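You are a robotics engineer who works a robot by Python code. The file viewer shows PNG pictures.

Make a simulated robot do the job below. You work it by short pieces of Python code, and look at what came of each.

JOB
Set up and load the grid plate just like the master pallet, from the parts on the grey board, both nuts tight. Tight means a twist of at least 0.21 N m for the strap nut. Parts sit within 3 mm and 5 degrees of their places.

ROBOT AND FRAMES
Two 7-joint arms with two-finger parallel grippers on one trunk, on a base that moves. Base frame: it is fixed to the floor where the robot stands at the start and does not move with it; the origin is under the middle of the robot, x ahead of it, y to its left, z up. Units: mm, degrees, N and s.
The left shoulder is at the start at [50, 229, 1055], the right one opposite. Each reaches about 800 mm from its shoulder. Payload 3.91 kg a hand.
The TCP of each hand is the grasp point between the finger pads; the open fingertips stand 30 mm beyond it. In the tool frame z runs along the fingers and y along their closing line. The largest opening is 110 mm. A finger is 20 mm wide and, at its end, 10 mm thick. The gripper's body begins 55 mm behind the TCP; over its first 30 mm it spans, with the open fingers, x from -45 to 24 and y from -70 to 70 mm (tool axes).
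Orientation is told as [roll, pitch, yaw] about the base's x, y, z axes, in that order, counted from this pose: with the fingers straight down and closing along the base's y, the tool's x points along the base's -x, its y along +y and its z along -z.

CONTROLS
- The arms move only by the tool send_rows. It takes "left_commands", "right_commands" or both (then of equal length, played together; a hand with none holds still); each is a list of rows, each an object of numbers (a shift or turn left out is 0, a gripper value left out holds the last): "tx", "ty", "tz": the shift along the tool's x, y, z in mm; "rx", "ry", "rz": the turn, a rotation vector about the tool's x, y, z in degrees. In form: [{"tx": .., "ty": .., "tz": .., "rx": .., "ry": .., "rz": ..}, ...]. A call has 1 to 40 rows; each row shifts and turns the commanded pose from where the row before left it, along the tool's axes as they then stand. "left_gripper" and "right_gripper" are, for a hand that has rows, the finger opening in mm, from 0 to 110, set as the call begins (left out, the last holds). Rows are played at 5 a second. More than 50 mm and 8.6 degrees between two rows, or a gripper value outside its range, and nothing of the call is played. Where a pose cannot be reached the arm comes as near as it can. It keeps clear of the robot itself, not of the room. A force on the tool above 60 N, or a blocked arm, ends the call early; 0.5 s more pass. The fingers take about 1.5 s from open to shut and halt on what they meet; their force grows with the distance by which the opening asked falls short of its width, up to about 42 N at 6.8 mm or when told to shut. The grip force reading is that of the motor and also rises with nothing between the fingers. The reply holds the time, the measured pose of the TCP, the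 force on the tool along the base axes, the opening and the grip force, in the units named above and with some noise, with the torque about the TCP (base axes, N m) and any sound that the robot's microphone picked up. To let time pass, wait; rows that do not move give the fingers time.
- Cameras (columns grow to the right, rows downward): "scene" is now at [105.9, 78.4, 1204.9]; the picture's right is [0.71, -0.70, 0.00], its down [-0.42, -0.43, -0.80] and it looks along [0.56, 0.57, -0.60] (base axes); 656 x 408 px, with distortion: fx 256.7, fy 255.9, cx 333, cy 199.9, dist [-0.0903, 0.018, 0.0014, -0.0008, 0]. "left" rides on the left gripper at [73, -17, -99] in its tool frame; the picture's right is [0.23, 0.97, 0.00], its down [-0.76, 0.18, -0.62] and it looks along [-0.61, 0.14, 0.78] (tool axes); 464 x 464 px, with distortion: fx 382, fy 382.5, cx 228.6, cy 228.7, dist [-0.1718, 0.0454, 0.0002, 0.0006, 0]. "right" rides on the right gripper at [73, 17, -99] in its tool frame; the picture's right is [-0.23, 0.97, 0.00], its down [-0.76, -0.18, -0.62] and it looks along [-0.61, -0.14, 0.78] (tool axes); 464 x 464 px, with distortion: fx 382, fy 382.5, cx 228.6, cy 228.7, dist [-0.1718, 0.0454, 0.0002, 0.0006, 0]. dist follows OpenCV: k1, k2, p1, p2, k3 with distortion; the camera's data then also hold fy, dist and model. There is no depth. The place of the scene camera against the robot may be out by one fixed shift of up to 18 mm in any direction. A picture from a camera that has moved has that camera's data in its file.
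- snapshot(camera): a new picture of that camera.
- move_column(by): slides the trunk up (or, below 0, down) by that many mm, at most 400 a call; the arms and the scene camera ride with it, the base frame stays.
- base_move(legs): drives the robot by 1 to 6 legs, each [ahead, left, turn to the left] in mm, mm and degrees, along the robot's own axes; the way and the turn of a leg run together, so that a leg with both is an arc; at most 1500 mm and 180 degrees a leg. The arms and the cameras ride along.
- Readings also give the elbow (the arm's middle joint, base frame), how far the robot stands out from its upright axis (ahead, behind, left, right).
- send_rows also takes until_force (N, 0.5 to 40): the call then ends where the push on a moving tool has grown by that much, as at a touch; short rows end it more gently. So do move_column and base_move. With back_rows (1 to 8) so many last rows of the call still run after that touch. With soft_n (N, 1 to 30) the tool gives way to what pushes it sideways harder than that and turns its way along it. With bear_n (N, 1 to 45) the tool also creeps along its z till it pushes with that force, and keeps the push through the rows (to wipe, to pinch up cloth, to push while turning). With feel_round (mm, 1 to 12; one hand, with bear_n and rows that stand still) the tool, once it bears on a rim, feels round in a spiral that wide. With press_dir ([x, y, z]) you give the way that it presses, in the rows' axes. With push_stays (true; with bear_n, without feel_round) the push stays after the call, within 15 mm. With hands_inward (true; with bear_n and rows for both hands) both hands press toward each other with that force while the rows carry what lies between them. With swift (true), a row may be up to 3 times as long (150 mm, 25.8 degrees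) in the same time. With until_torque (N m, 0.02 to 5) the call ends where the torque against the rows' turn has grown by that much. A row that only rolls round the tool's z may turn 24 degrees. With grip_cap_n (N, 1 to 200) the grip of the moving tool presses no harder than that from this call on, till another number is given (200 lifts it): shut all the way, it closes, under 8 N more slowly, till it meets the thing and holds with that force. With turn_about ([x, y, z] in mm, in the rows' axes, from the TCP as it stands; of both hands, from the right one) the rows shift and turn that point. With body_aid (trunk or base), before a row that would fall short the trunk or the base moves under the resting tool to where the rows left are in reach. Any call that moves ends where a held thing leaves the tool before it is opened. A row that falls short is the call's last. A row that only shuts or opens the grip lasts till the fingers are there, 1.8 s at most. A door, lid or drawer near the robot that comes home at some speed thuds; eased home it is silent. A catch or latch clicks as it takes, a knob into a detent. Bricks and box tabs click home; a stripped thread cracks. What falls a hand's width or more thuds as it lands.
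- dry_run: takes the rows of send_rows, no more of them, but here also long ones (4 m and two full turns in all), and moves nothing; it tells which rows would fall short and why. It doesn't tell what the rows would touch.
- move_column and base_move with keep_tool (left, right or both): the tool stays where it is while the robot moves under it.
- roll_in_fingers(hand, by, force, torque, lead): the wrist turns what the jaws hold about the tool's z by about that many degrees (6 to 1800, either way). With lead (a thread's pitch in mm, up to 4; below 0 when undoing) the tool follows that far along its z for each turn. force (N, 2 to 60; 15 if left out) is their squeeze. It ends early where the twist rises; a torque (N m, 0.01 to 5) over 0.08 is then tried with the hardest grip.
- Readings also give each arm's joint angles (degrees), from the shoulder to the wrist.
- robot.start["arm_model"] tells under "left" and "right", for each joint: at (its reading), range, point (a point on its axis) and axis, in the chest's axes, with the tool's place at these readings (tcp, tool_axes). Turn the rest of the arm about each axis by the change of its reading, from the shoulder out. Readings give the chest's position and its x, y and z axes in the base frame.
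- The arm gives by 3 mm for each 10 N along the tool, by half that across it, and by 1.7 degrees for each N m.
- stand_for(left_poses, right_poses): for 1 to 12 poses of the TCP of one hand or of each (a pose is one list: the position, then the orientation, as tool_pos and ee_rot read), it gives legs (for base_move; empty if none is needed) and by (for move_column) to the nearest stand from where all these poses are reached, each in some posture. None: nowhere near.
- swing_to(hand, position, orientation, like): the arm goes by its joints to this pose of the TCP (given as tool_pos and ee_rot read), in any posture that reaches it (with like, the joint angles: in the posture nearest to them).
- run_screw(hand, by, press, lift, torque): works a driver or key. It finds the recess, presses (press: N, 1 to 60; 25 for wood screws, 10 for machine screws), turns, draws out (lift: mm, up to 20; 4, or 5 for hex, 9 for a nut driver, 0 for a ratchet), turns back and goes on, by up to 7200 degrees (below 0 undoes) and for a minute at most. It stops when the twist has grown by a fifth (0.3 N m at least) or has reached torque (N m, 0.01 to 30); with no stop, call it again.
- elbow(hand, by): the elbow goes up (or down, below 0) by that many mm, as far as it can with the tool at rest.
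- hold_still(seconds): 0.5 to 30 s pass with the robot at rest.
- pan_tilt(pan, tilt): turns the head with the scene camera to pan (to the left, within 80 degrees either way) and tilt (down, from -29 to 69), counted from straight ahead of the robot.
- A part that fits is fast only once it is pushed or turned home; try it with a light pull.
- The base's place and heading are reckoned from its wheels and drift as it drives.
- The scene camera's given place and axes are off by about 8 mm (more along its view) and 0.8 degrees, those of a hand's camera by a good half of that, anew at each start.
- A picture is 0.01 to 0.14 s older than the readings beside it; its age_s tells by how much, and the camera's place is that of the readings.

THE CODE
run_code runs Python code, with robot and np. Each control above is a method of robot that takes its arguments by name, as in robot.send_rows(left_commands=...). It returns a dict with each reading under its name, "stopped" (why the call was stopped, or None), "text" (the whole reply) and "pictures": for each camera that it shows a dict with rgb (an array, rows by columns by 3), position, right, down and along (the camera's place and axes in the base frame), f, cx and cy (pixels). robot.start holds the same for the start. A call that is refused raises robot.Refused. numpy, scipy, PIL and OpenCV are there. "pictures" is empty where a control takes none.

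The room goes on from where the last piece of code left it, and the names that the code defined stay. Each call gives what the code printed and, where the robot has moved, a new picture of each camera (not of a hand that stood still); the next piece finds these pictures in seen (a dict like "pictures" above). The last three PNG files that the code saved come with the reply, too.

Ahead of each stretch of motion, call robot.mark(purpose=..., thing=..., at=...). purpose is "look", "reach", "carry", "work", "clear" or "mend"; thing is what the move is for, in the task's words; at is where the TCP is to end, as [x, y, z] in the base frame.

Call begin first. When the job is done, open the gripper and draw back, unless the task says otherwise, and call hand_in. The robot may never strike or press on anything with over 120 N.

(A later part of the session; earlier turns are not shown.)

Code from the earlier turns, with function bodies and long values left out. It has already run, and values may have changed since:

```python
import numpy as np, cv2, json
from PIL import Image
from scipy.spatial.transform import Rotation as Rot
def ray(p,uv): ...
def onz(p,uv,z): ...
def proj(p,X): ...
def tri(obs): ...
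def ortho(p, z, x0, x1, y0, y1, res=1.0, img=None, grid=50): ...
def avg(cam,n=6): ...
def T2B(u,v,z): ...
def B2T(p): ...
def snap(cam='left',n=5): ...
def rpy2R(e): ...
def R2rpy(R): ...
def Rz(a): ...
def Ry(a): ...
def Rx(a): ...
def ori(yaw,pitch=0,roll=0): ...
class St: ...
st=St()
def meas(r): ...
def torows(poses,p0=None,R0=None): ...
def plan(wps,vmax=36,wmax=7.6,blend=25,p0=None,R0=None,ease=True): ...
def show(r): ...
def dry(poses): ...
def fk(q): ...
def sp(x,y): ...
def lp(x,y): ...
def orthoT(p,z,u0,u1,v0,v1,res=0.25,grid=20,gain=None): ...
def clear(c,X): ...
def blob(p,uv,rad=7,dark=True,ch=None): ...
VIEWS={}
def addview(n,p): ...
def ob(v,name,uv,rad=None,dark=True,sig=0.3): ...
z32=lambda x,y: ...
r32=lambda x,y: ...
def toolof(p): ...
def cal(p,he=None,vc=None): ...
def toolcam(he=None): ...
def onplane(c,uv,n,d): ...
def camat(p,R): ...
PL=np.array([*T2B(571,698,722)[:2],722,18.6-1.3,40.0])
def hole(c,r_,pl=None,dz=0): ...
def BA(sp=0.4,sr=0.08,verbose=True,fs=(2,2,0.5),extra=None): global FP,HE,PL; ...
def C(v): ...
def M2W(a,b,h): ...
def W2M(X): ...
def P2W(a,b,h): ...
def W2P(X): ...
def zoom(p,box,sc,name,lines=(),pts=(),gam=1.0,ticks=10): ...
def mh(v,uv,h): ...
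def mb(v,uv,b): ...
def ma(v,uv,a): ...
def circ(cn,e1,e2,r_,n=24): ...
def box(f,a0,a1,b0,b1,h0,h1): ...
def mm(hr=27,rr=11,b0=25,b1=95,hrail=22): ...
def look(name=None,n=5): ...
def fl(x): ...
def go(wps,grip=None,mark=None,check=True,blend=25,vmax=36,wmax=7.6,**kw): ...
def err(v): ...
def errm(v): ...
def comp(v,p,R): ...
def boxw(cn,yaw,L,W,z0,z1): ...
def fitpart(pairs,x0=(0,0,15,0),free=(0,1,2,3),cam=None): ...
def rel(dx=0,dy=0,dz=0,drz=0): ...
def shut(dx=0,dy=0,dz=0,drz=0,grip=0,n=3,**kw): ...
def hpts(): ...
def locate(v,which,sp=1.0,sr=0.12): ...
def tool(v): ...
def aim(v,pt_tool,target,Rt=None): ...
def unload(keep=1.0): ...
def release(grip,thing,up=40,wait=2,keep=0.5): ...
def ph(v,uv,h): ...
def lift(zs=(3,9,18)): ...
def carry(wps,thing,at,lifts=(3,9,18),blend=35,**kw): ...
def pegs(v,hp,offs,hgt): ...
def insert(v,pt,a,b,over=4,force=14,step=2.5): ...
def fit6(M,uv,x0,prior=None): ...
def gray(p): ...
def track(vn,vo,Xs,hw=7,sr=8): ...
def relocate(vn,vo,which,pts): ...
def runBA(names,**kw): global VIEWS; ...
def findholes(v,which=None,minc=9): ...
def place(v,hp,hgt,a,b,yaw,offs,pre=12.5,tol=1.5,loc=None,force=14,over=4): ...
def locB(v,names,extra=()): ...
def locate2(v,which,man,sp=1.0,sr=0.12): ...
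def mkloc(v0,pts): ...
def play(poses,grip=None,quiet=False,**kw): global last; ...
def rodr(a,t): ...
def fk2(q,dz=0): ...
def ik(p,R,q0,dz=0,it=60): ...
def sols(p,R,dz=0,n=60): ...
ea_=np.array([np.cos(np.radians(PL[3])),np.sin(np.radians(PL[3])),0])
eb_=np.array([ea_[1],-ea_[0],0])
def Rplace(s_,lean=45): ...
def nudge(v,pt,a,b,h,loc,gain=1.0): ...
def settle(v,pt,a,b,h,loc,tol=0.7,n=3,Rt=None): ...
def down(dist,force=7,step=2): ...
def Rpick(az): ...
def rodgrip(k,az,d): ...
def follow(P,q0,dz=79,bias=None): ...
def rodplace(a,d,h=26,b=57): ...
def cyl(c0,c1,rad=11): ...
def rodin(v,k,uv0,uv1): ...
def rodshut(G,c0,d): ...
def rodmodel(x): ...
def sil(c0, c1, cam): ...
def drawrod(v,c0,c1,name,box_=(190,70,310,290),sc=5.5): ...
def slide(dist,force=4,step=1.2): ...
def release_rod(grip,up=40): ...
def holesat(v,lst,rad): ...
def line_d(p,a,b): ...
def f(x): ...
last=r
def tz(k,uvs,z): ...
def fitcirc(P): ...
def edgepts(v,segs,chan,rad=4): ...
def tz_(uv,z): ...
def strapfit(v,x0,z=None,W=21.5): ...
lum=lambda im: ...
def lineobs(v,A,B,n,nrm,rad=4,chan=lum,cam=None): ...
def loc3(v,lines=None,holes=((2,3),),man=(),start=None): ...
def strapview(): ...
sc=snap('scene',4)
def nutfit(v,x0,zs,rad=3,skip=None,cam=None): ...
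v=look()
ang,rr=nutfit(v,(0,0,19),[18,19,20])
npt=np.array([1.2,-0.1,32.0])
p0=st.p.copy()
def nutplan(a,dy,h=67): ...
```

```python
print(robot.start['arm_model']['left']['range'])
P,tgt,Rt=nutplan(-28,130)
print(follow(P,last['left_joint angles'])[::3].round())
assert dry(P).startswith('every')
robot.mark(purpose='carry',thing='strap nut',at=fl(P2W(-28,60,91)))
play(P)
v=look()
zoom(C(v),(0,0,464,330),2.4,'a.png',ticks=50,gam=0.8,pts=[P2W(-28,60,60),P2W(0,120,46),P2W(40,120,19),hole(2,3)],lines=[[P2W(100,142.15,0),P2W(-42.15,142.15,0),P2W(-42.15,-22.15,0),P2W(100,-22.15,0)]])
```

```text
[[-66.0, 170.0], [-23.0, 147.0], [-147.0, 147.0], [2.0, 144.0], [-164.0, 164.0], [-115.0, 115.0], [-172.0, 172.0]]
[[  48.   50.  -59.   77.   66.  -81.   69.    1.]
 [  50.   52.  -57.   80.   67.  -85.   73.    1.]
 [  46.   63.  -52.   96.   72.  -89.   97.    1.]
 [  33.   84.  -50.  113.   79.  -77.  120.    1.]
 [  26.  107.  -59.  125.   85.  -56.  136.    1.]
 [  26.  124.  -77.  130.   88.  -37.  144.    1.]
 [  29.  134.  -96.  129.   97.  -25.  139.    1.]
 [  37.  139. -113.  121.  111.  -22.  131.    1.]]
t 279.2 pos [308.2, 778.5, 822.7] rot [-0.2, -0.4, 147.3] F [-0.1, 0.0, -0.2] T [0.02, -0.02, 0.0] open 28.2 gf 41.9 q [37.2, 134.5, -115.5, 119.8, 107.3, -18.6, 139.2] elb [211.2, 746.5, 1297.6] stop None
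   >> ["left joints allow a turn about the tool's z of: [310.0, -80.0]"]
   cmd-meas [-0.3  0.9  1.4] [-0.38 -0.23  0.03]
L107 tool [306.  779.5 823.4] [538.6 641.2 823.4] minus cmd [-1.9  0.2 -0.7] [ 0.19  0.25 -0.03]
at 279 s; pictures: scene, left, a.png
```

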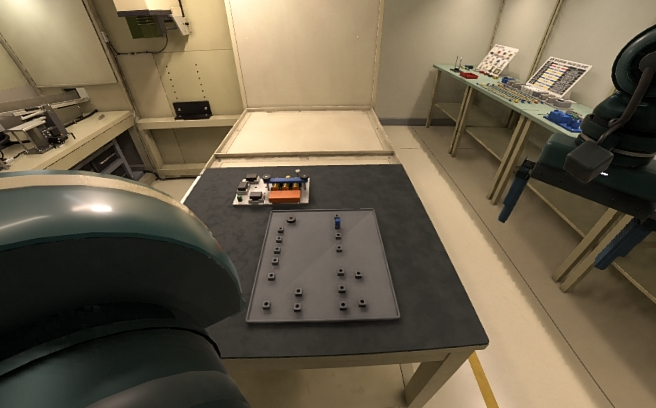

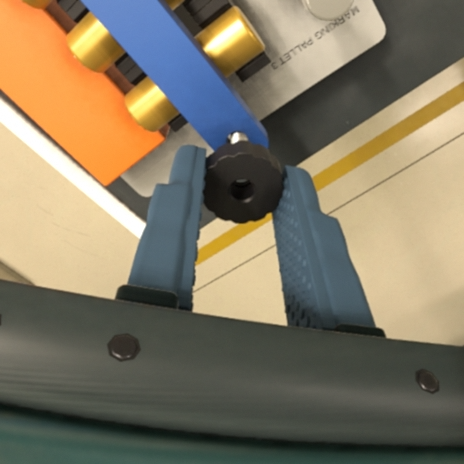

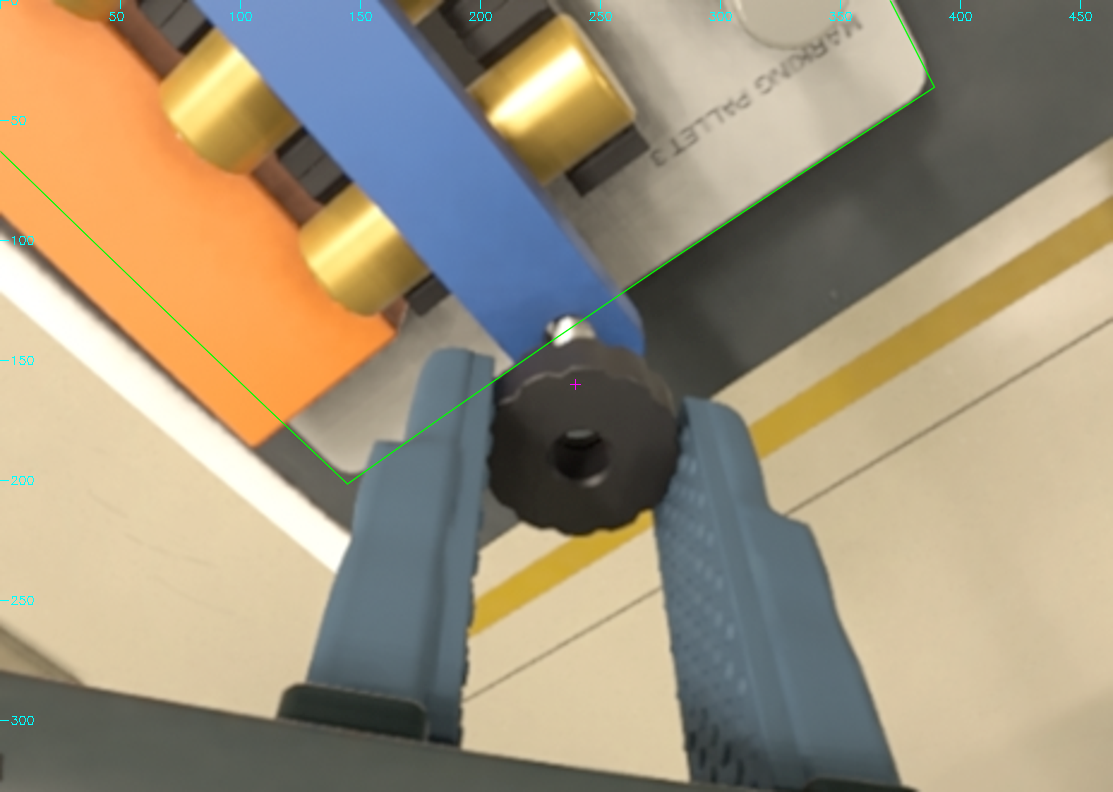

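```python
LN=[((-42.15,76,0),(-42.15,132,0),12,(1,0,0)),((-35,-22.15,0),(-19,-22.15,0),6,(0,1,0)),((-35,142.15,0),(-26,142.15,0),5,(0,1,0))]
t,R=loc3(v,LN,holes=())
print('nut bottom',W2P(t+R@npt))
cir=lambda a,b,h,r_:[P2W(a+r_*np.cos(x),b+r_*np.sin(x),h) for x in np.linspace(0,6.29,25)]
a=zoom(C(v),(195,110,295,230),7,None,ticks=10,gam=0.6,lines=[cir(-28,60,45.8,4)])
b=zoom(C('L106'),(195,110,295,230),7,None,ticks=10,gam=0.6)
Image.fromarray(np.hstack([a,b])).save('a.png')
```

```text
L107 corr [-0.28  0.58  0.63  0.02 -0.    0.03] inliers 22 / 23 | tool in plate [-30.76  57.78  98.92] rpy [ -0.05  -0.32 130.  ]
nut bottom [-30.01  58.48  66.91]
at 279 s; pictures: a.png
```

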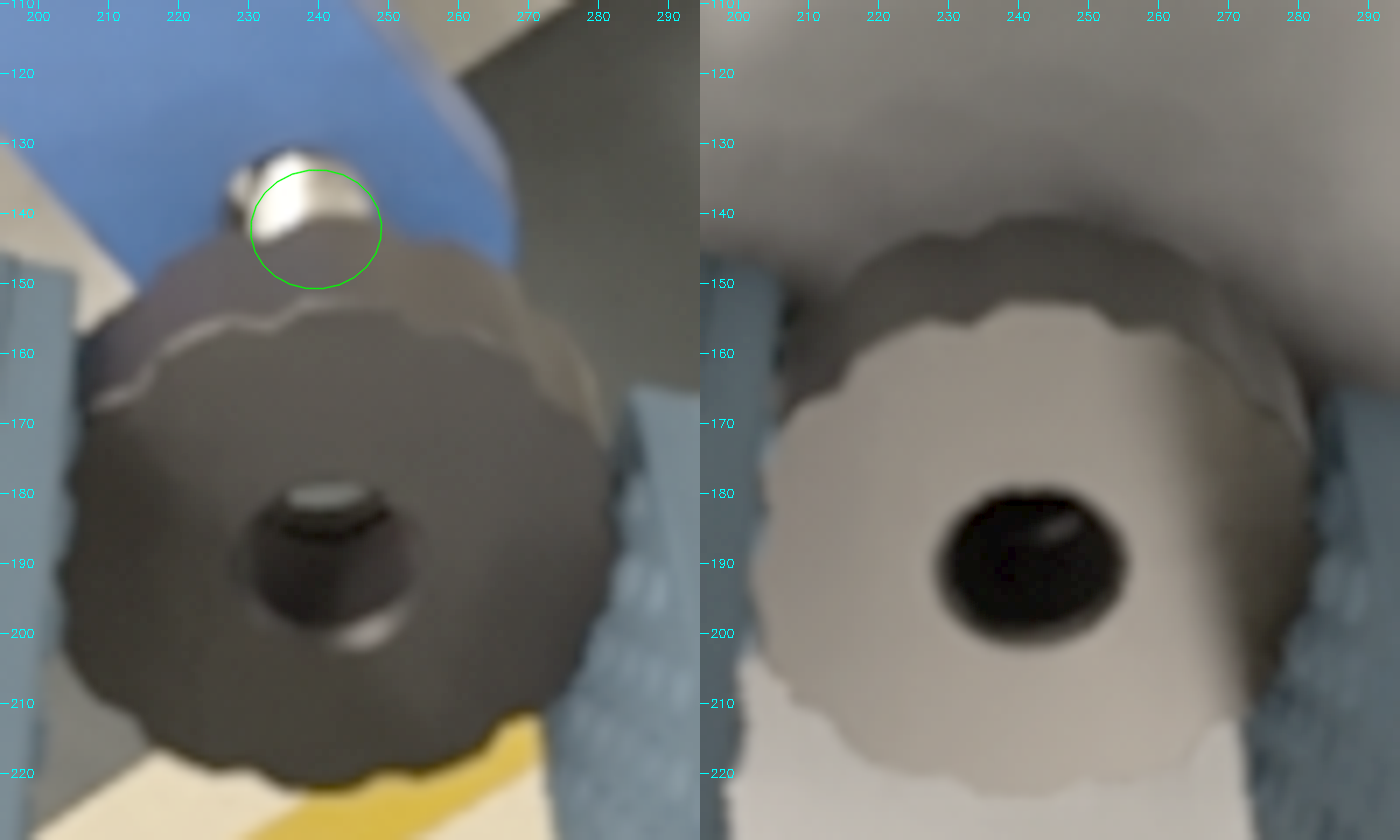

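```python
for z in (28,29,30,31,32,33): print(z,tz_((240.5,182.7),z),tz_((240.5,186.5),z))
a=zoom(C('L104'),(185,230,235,280),12,None,ticks=10,gam=1.5,lines=[cir(108,60,45.8,4),cir(108,60,60,3.1)])
b=zoom(C('L104'),(185,230,235,280),12,None,ticks=10,gam=1.5)
Image.fromarray(np.hstack([a,b])).save('a.png')
# strap edges in this view for several heights
for h in (44,45,46,47):
    out=[]
    for b0,sg in((70.8,1),(49.2,-1)):
        X,E=lineobs(v,(-18,b0,h),(40,b0,h),12,np.array([0,sg,0.]),4,chan=lambda im:im[...,2]-0.6*im[...,0])
        out.append(np.median([ph(v,e,h)[1] for e in E]))
    print(h,np.round(out,2),round(out[0]-out[1],2))
zoom(C(v),(60,0,290,170),5,'b.png',ticks=10,gam=0.7,lines=[[P2W(60,70.8,45.8),P2W(-38,70.8,45.8),P2W(-38,49.2,45.8),P2W(60,49.2,45.8)],[P2W(60,70.8,35.8),P2W(-38,70.8,35.8)]])
```

```text
28 [-0.98  0.31 28.  ] [-2.63  0.72 28.  ]
29 [-1.57  0.48 29.  ] [-3.23  0.89 29.  ]
30 [-2.16  0.65 30.  ] [-3.83  1.07 30.  ]
31 [-2.74  0.82 31.  ] [-4.43  1.24 31.  ]
32 [-3.33  0.99 32.  ] [-5.03  1.41 32.  ]
33 [-3.92  1.16 33.  ] [-5.63  1.58 33.  ]
44 [69.93 47.88] 22.05
45 [70.13 48.2 ] 21.93
46 [70.33 48.56] 21.77
47 [70.53 48.91] 21.62
at 279 s; pictures: a.png, b.png
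```

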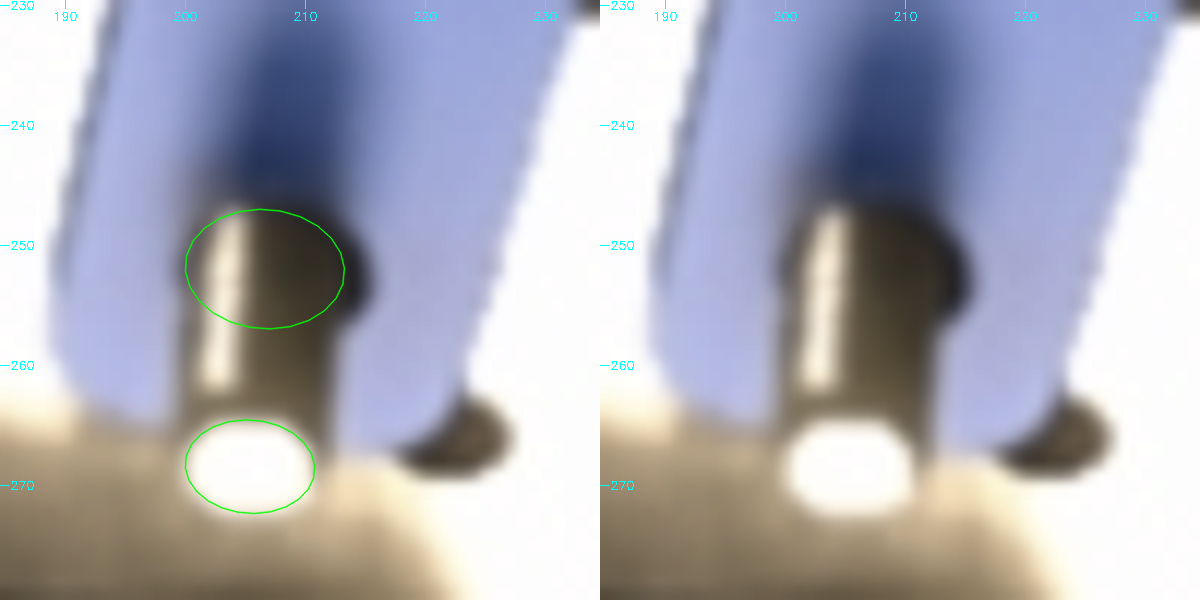

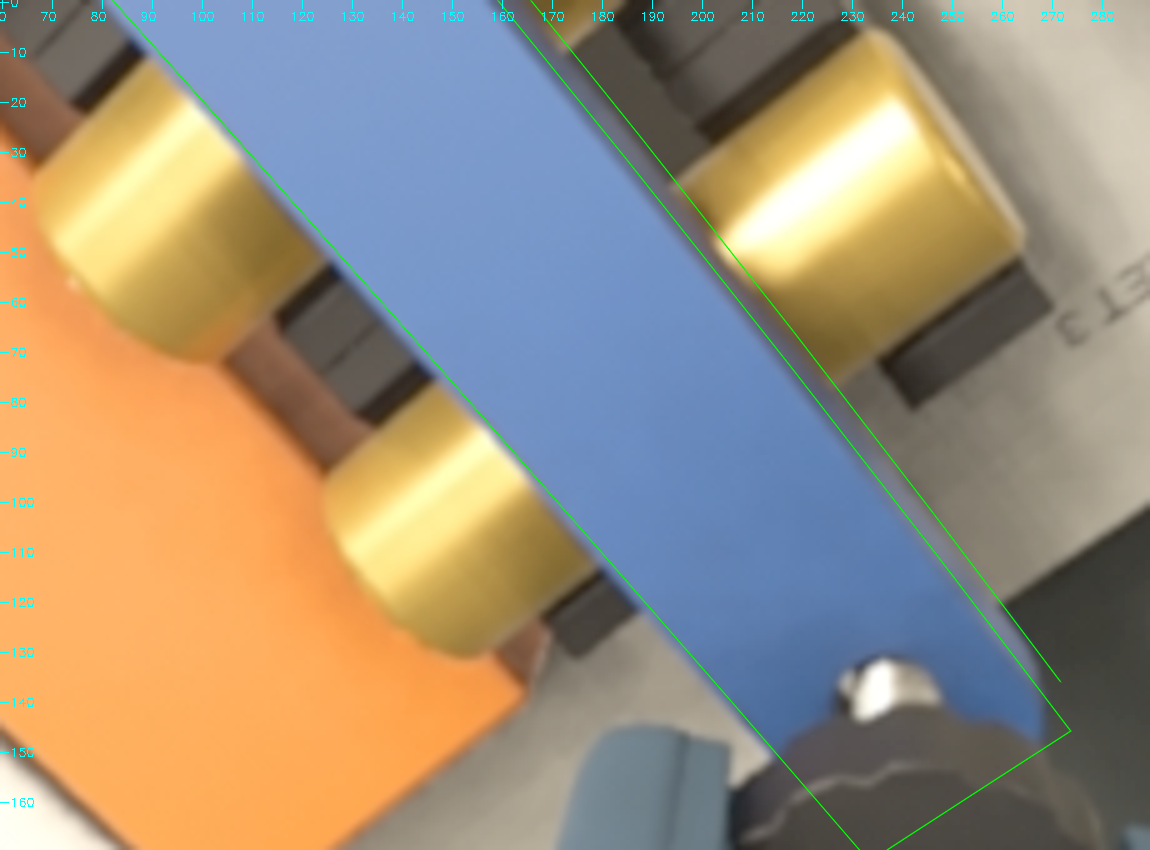

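```python
q=aim(v,npt,P2W(-28,60.1,62.0),ori(PL[3]+130,0,0))
p0=st.p.copy()
play([((p0+q[0])/2,q[1]),q,q],quiet=True); show(last)
v=look(); t,R=loc3(v,LN,holes=()); print('nut bottom',W2P(t+R@npt))
```

```text
t 280.0 pos [309.7, 779.6, 818.0] rot [0.1, 0.1, 147.3] F [-0.6, 0.3, 0.1] T [0.0, -0.01, -0.02] open 28.2 gf 42.3 q [37.9, 133.4, -116.0, 119.0, 107.6, -18.4, 139.2] elb [211.8, 745.9, 1292.9] stop None
   >> ["left joints allow a turn about the tool's z of: [310.0, -80.0]"]
L108 tool [309.2 778.3 818.7] [541.3 639.  818.7] minus cmd [-1.  -0.2 -0.5] [-0.    0.25  0.05]
L108 corr [-0.66  0.69 -0.14  0.02  0.01  0.01] inliers 22 / 23 | tool in plate [-28.39  59.66  93.46] rpy [  0.17   0.1  130.06]
nut bottom [-27.58  60.62  61.46]
at 280 s; pictures: scene, left
```

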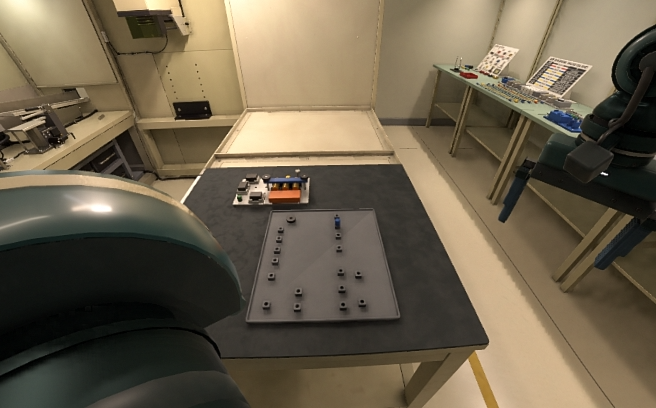

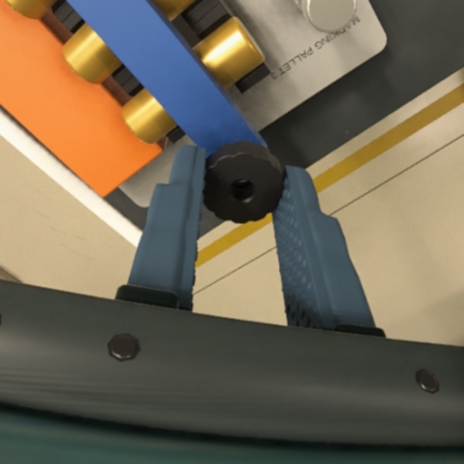

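```python
p0=st.p.copy(); d=-0.2*ea_-0.3*eb_
r=play([(p0+d+[0,0,-z],st.R) for z in np.arange(1.5,14,1.5)],until_force=4)
v=look(); t,R=loc3(v,LN,holes=()); print('nut bottom',W2P(t+R@npt))
zoom(C(v),(180,110,310,240),6,'a.png',ticks=10,gam=0.5)
```

```text
t 282.3 pos [310.0, 779.2, 806.3] rot [0.2, 0.0, 147.3] F [-1.8, 2.3, 0.6] T [-0.04, 0.02, 0.0] open 28.2 gf 42.0 q [37.4, 130.9, -117.2, 118.0, 106.7, -16.3, 140.7] elb [223.1, 749.3, 1281.1] stop stopped in row 9 (left hand): the force on the tool changed by as much as was asked; the commanded pose now lies on the row's line, as far along as the tool got
   >> ["left joints allow a turn about the tool's z of: [320.0, -80.0]", "stopped in row 9 (left hand): the force on the tool changed by as much as was asked; the commanded pose now lies on the row's line, as far along as the tool got"]
   cmd-meas [0. 0. 0.] [0. 0. 0.]
L109 tool [308.5 778.7 807.5] [540.7 639.6 807.5] minus cmd [-1.5 -0.5  1.2] [-0.11  0.13  0.04]
L109 corr [-0.94  1.08 -0.23  0.02  0.02  0.01] inliers 22 / 23 | tool in plate [-29.1   58.66  82.14] rpy [  0.35  -0.08 130.02]
nut bottom [-28.44  59.61  50.14]
at 282 s; pictures: scene, left, a.png
```

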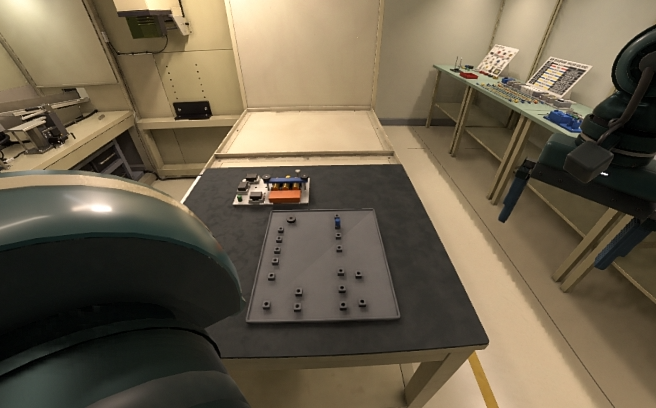

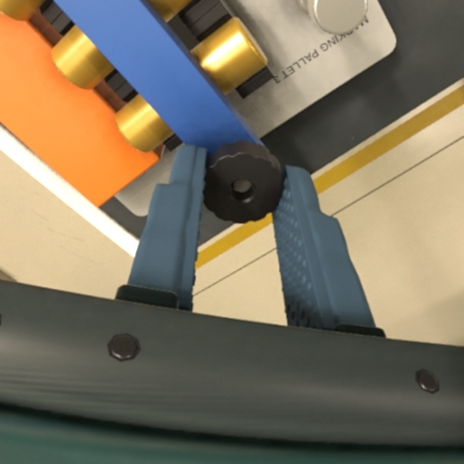

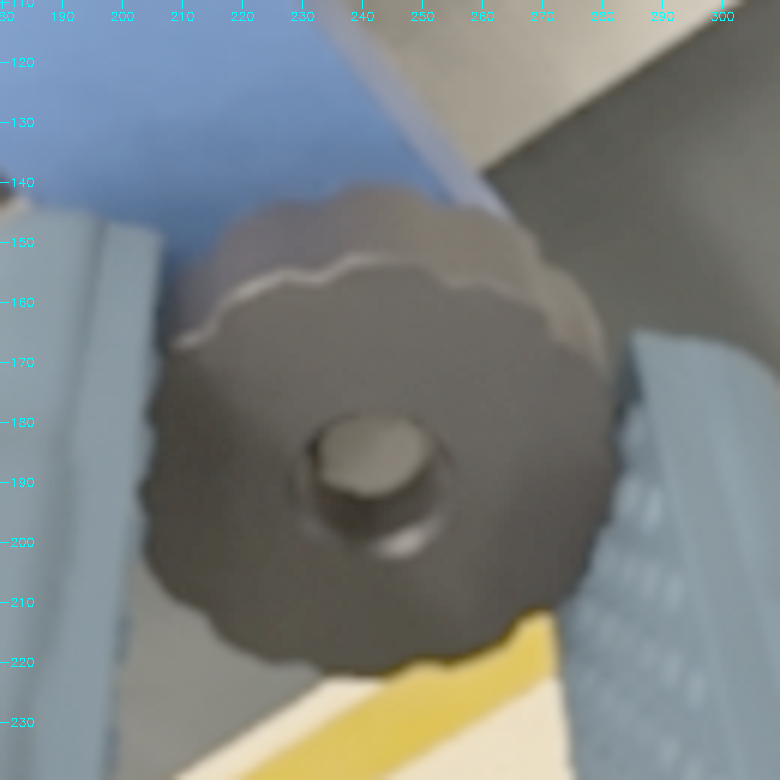

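```python
t,R=tool(v); print('stud in tool',R.T@(P2W(-28,60,60)-t), tz_((241.5,185),22.1))
h0=W2P(t)[2]
robot.mark(purpose='work',thing='strap nut',at=fl(P2W(-28,60,80)))
rows=[dict(rz=x) for x in [8,14]+[20]*13+[12,6]]
try:
    r=robot.send_rows(left_commands=rows,bear_n=4,turn_about=[1.6,0,0],until_torque=0.15)
except robot.Refused as ex:
    print('refused',ex); r=None
if r:
    last=r; st.p,st.R=meas(r); print(r['text'])
    v=look()
    zoom(C(v),(0,0,464,330),2.4,'a.png',ticks=50,gam=0.6,pts=[P2W(-28,60,60),P2W(0,120,46),P2W(40,120,19),hole(2,3)],lines=[[P2W(100,142.15,0),P2W(-42.15,142.15,0),P2W(-42.15,-22.15,0),P2W(100,-22.15,0)]])
```

```text
stud in tool [ 1.76 -0.12 22.14] [ 1.61 -0.09 22.1 ]
clock: 286.1
left_tool_pos: [308.2, 777.9, 805.0]
left_ee_rot: [0.0, 0.2, -152.7]
left_force: [-4.0, 2.4, 3.2]
left_wrist_torque: [0.02, -0.01, 0.05]
left_opening: 28.2
left_finger_force: 42.5
left_joint angles: [52.4, 136.5, -120.8, 118.5, 92.6, -27.7, -151.8]
left_elbow: [168.4, 759.2, 1259.8]
right_tool_pos: [491.0, 91.0, 1065.6]
right_ee_rot: [-0.1, 0.0, -28.7]
right_force: [-0.5, -0.2, 0.0]
right_wrist_torque: [-0.02, 0.02, -0.02]
right_opening: 109.9
right_finger_force: 0.0
right_joint angles: [93.7, 4.5, -72.7, 73.3, -91.5, 107.8, -110.8]
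right_elbow: [260.2, -77.5, 1163.9]
left joints allow a turn about the tool's z of: [20.0, -360.0]
trunk travel left (down, up): [-358.0, 145.0]
robot x, y, heading: [60.7, 296.3, -29.1]
stands out: [524.0, 295.0, 634.0, 301.0]
chest position: [58.8, 301.6, 1136.8]
chest axes: [[0.8764, -0.4816, 0.0003], [0.4816, 0.8764, 0.0002], [-0.0004, 0.0, 1.0]]
head pan, tilt: [45.6, 37.0]
L110 tool [309.9 776.2 807.4] [541.3 636.8 807.4] minus cmd [ 1.7 -1.7  2.4] [-0.05  0.01  0.08]
at 286 s; pictures: scene, left, a.png
```

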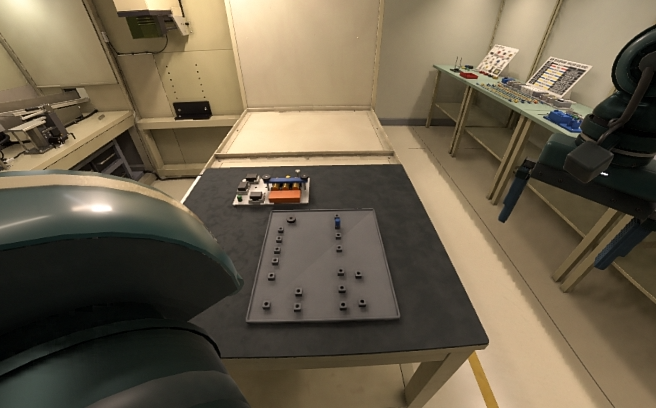

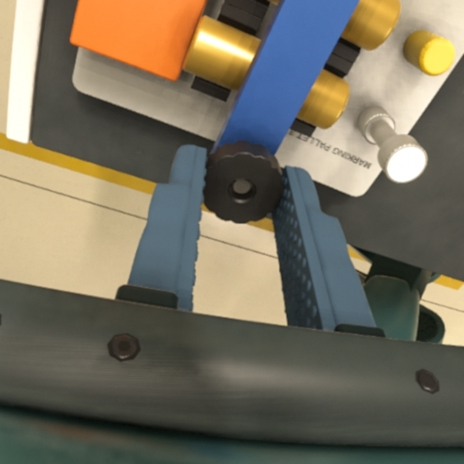

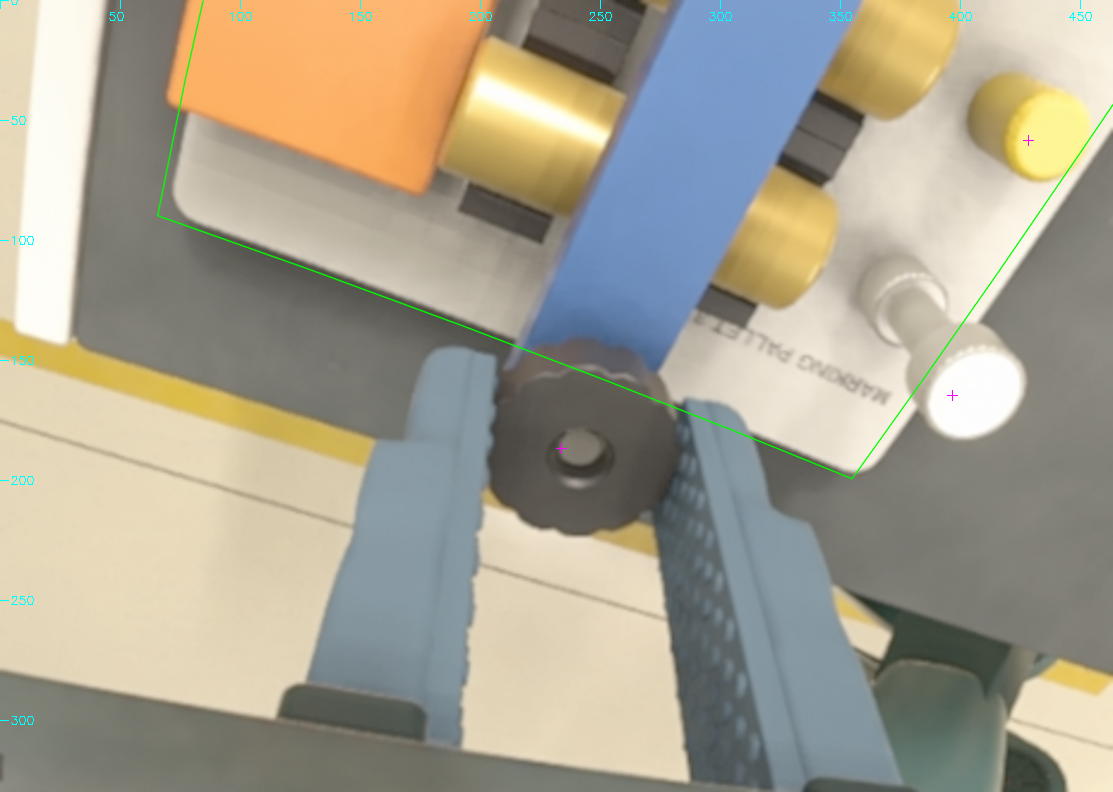

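```python
LN2=[((-42.15,86,0),(-42.15,132,0),10,(1,0,0)),((-42.15,-12,0),(-42.15,40,0),10,(1,0,0)),((-35,-22.15,0),(-19,-22.15,0),6,(0,1,0)),((10,142.15,0),(30,142.15,0),5,(0,1,0)),((-35,142.15,0),(-26,142.15,0),3,(0,1,0))]
x0=np.r_[-2.7*eb_+0.5*ea_,0,0,0]
t,R=loc3(v,LN2,holes=(),start=x0)
print('stud in tool',R.T@(P2W(-28,60,60)-t))
for k in ('L109',v):
    X,E=lineobs(k,(-66,-30,-10),(-66,140,-10),18,np.array([1.,0,0]),14)
    print(k,np.array([ph(k,e,-10)[:2] for e in E]).T)
a=zoom(C('L109'),(215,165,270,215),12,None,ticks=10,gam=0.5);b=zoom(C(v),(215,165,270,215),12,None,ticks=10,gam=0.5)
Image.fromarray(np.hstack([a,b])).save('a.png')
```

```text
L110 corr [-2.44  1.61 -1.12  0.03  0.03  0.03] inliers 31 / 34 | tool in plate [-29.76  60.53  81.16] rpy [  -0.      0.16 -169.92]
stud in tool [ 1.77 -0.21 21.17]
L109 [[-56.49 -74.35 -68.08 -68.33 -67.73 -68.87 -73.36 -67.96 -74.11 -74.88 -74.72 -58.83 -58.08 -58.34 -58.21 -58.27 -66.05 -59.37]
 [-30.01 -20.01 -10.    -0.    10.    20.    30.    40.    50.01  60.01  70.01  80.01  90.01 100.01 110.01 120.01 130.   140.01]]
L110 [[-74.19 -72.74 -57.87 -57.85 -58.21 -57.94 -58.08 -74.4  -73.57 -73.54 -66.63 -71.6  -59.34 -57.3  -61.61 -73.61 -62.6  -64.36]
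 [-30.02 -20.01 -10.02  -0.01   9.99  19.99  29.99  39.99  49.99  59.99  70.    80.    90.   100.   110.   120.   130.   140.  ]]
at 286 s; pictures: a.png
```

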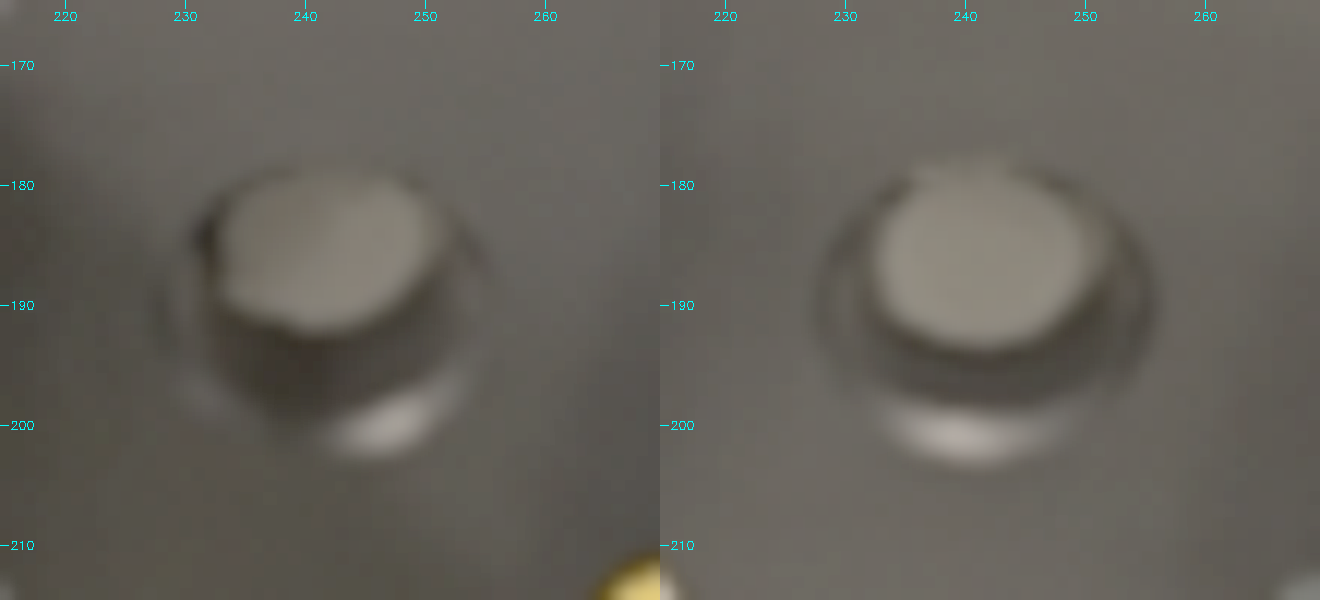

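```python
print([k for k in VIEWS if not k.startswith('L')])
for nm,uv in [('mL',(266,176.5)),('mR',(303.5,176.3))]:
    X=onz(sc,np.array(uv),785); print(nm,B2T(X))
Xm=[T2B(1010,400,785),T2B(1010,270,785)]
for k,p in VIEWS.items():
    c=C(k) if k.startswith('L') else p
    for i,X in enumerate(Xm+[T2B(895,341.4,731),T2B(753,146.3,731)]):
        d=X-np.array(c['position']); cs=d@np.array(c['along'])/np.linalg.norm(d)
        if cs>0.7:
            uv=proj(c,X)
            if -10<uv[0]<474 and -10<uv[1]<290+0.12*uv[0] and np.linalg.norm(d)<450: print(k,i,uv.round(),round(np.linalg.norm(d)),'angle from vertical',round(np.degrees(np.arccos(-d[2]/np.linalg.norm(d)))))
```

```text
[]
mL [1101.34  466.38  785.  ]
mR [1097.55  325.83  785.  ]
L1 2 [353. 212.] 445 angle from vertical 40
L1 3 [137. 207.] 431 angle from vertical 37
L2 0 [199. 176.] 304 angle from vertical 31
L2 1 [ 41. 172.] 338 angle from vertical 39
L2 2 [127.   9.] 327 angle from vertical 15
L3 0 [221. 218.] 250 angle from vertical 35
L3 2 [ 98. 297.] 339 angle from vertical 40
L5 3 [169. 268.] 304 angle from vertical 45
L7 3 [191. 265.] 272 angle from vertical 44
L13 3 [113. 200.] 167 angle from vertical 38
L32 2 [154. 273.] 182 angle from vertical 46
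L47 2 [446. 332.] 257 angle from vertical 60
L72 3 [444. 221.] 252 angle from vertical 78
L78 3 [ -2. 131.] 238 angle from vertical 76
L85 3 [28. 36.] 106 angle from vertical 63
L91 3 [327.  -3.] 121 angle from vertical 14
L99 2 [325. 317.] 195 angle from vertical 53
L100 2 [324. 321.] 192 angle from vertical 53
L105 3 [237. 197.] 138 angle from vertical 34
L106 3 [236. 192.] 137 angle from vertical 33
at 286 s; pictures: none, as the robot has not moved
```

```python
a=zoom(C('L3'),(130,130,330,310),3.3,None,ticks=10,gam=0.6); b=zoom(C('L2'),(40,120,240,300),3.3,None,ticks=10,gam=0.6)
Image.fromarray(np.hstack([a,b])).save('a.png')
a=zoom(C('L72'),(404,195,464,250),11,None,ticks=10,gam=0.6); b=zoom(C('L78'),(0,100,60,155),11,None,ticks=10,gam=0.6)
Image.fromarray(np.hstack([a,b])).save('b.png')
a=zoom(C('L85'),(20,0,120,70),7,None,ticks=10,gam=0.5); b=zoom(C('L91'),(270,0,370,70),7,None,ticks=10,gam=0.5)
Image.fromarray(np.hstack([a,b])).save('c.png')
```

```text
at 286 s; pictures: a.png, b.png, c.png
```

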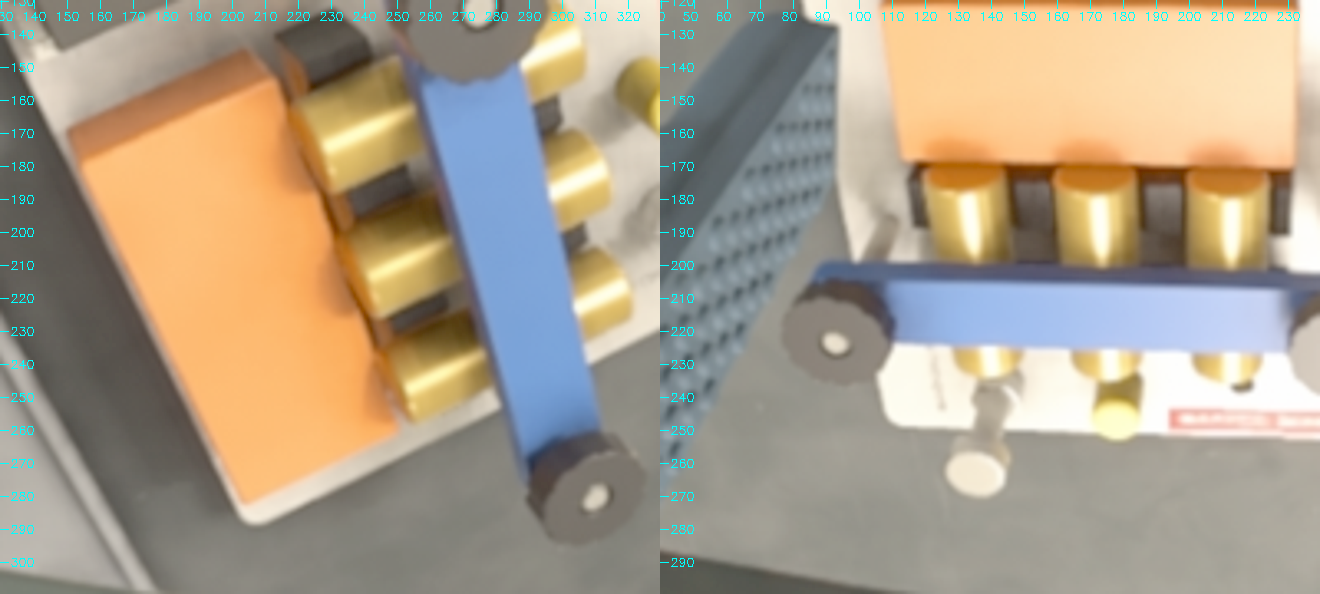

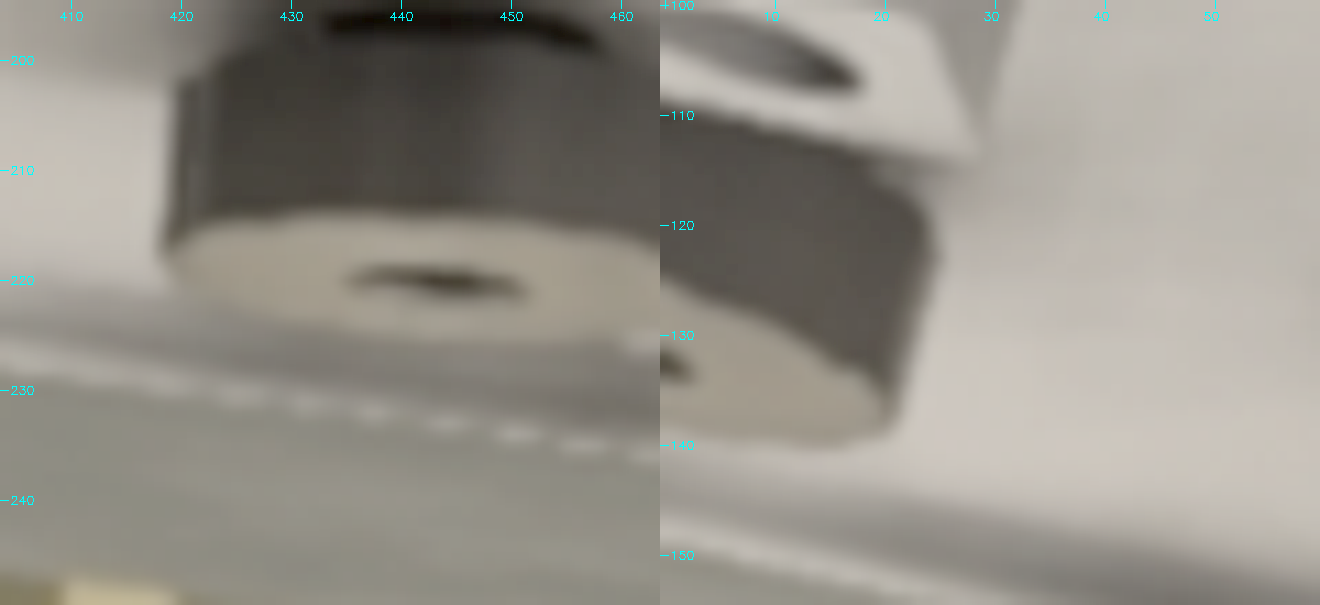

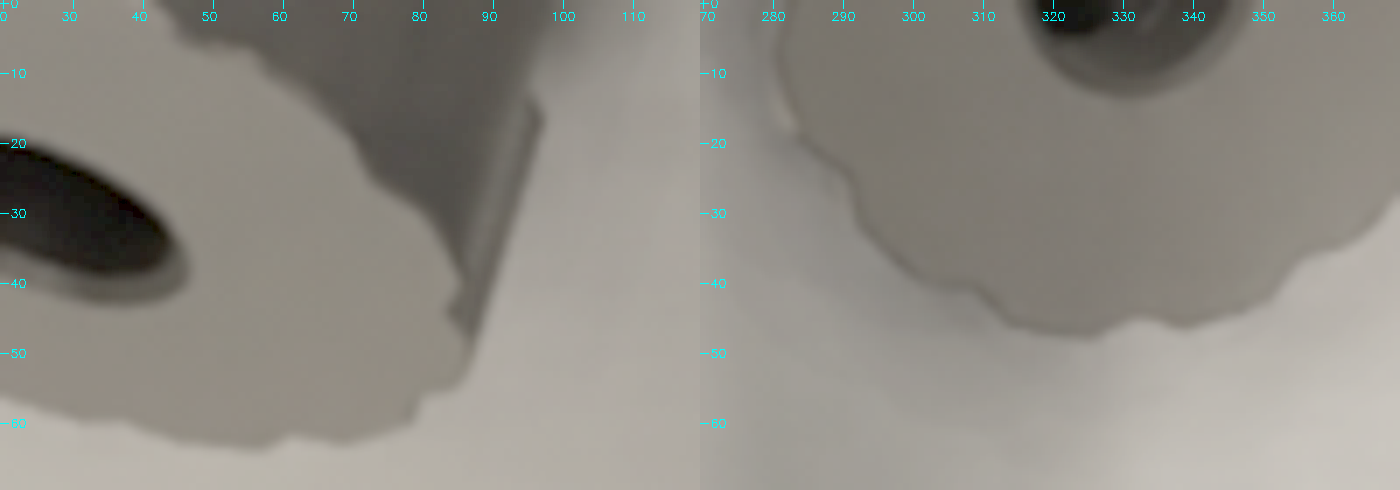

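```python
c=C('L72')
ctr=onz(c,np.array([443.2,220.1]),730.7); print(B2T(ctr))
# slide along the ray to the known place of the nut
d=ctr-c['position']; d/=np.linalg.norm(d); N=T2B(752.6,146.6,0); s=((N-c['position'])[:2]@d[:2])/(d[:2]@d[:2]); ctr=c['position']+s*d; print(B2T(ctr))
cw=lambda h,r_:[ctr+[r_*np.cos(x),r_*np.sin(x),-h] for x in np.linspace(0,6.29,37)]
a=zoom(c,(410,182,464,232),12,None,ticks=10,gam=0.6); b=zoom(c,(410,182,464,232),12,None,ticks=10,gam=0.6,lines=[cw(0,15),cw(10,15),cw(13,8)])
Image.fromarray(np.hstack([a,b])).save('a.png')
a=zoom(C('L2'),(70,205,120,255),12,None,ticks=10,gam=0.8); b=zoom(C('L3'),(283,252,333,302),12,None,ticks=10,gam=0.8)
Image.fromarray(np.hstack([a,b])).save('b.png')
```

```text
[752.6  146.33 730.7 ]
[752.52 146.57 730.76]
at 286 s; pictures: a.png, b.png
```

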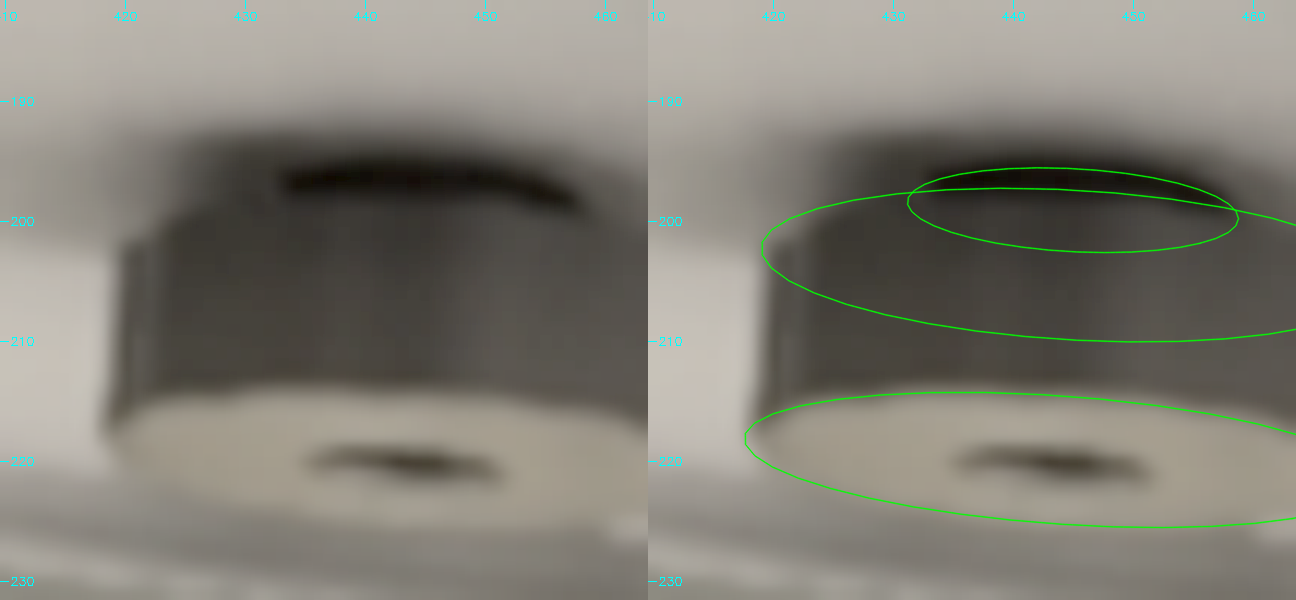

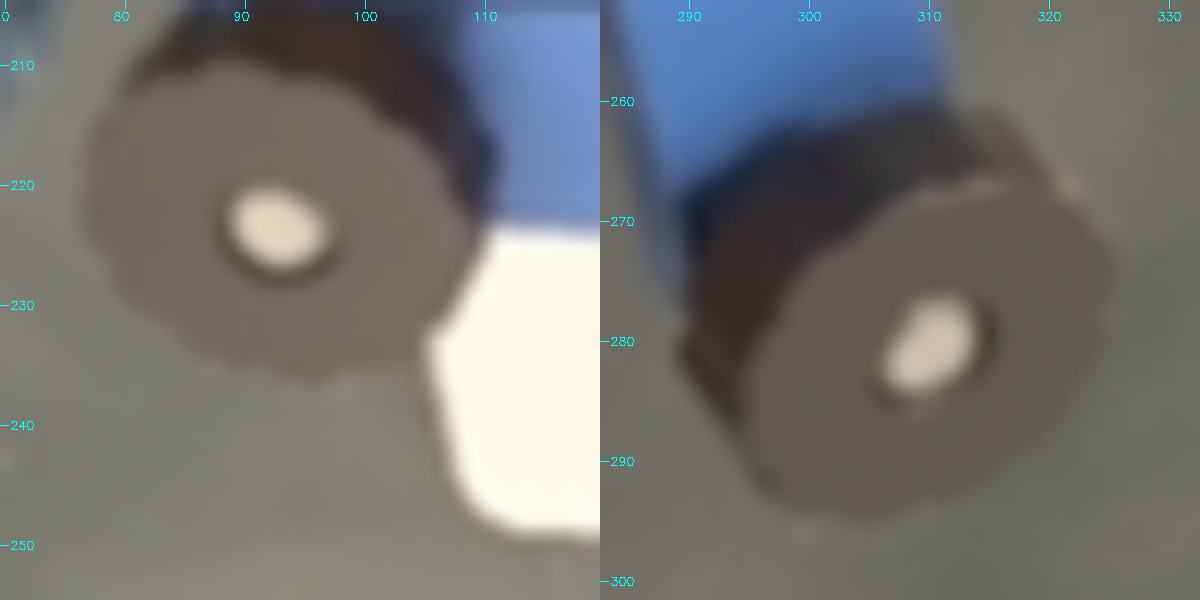

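```python
t,R=tool(v); pc,Rc=VIEWS[v]['cmd']
# the side force tells how far the command stands off the true pose
F=np.array(last['left_force']); 
Rn=ori(PL[3]-80,0,0)
q=aim(v,(0,0,0),P2W(-28,60,81.0),Rn)
print(q[0]-pc)
robot.mark(purpose='work',thing='strap nut',at=fl(P2W(-28,60,78.5)))
P=[(st.p.copy(),st.R.copy())]*2+plan([q],wmax=8)
P=[(st.p.copy(),st.R.copy())]*2
from scipy.spatial.transform import Slerp
sl=Slerp([0,1],Rot.from_matrix([st.R,q[1]]))
for f in np.array([0.05,0.13,0.22,0.31,0.4,0.49,0.58,0.67,0.76,0.85,0.94,1.0]): P.append((st.p+(q[0]-st.p)*f,sl(f).as_matrix()))
play(P,grip=39)
v=look()
zoom(C(v),(0,0,464,330),2.4,'a.png',ticks=50,gam=0.6,pts=[P2W(-28,60,60),P2W(0,120,46),P2W(40,120,19),hole(2,3)],lines=[[P2W(100,142.15,0),P2W(-42.15,142.15,0),P2W(-42.15,-22.15,0),P2W(100,-22.15,0)]])
```

```text
[ 1.53  1.03 -0.16]
t 289.9 pos [311.6, 778.1, 805.0] rot [0.1, 0.1, -62.6] F [-0.3, -1.3, 0.6] T [0.03, -0.01, 0.0] open 39.2 gf 0.0 q [46.7, 133.6, -119.7, 118.2, 95.8, -22.8, -62.1] elb [193.9, 757.9, 1270.0] stop None
   >> ["left joints allow a turn about the tool's z of: [110.0, -290.0]"]
   cmd-meas [-1.9  0.8 -0.2] [-0.1   0.06 -0.18]
L111 tool [309.8 778.6 805.5] [542.  639.2 805.5] minus cmd [ 0.1 -0.3  0.7] [ 0.17 -0.08  0.09]
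at 290 s; pictures: scene, left, a.png
```

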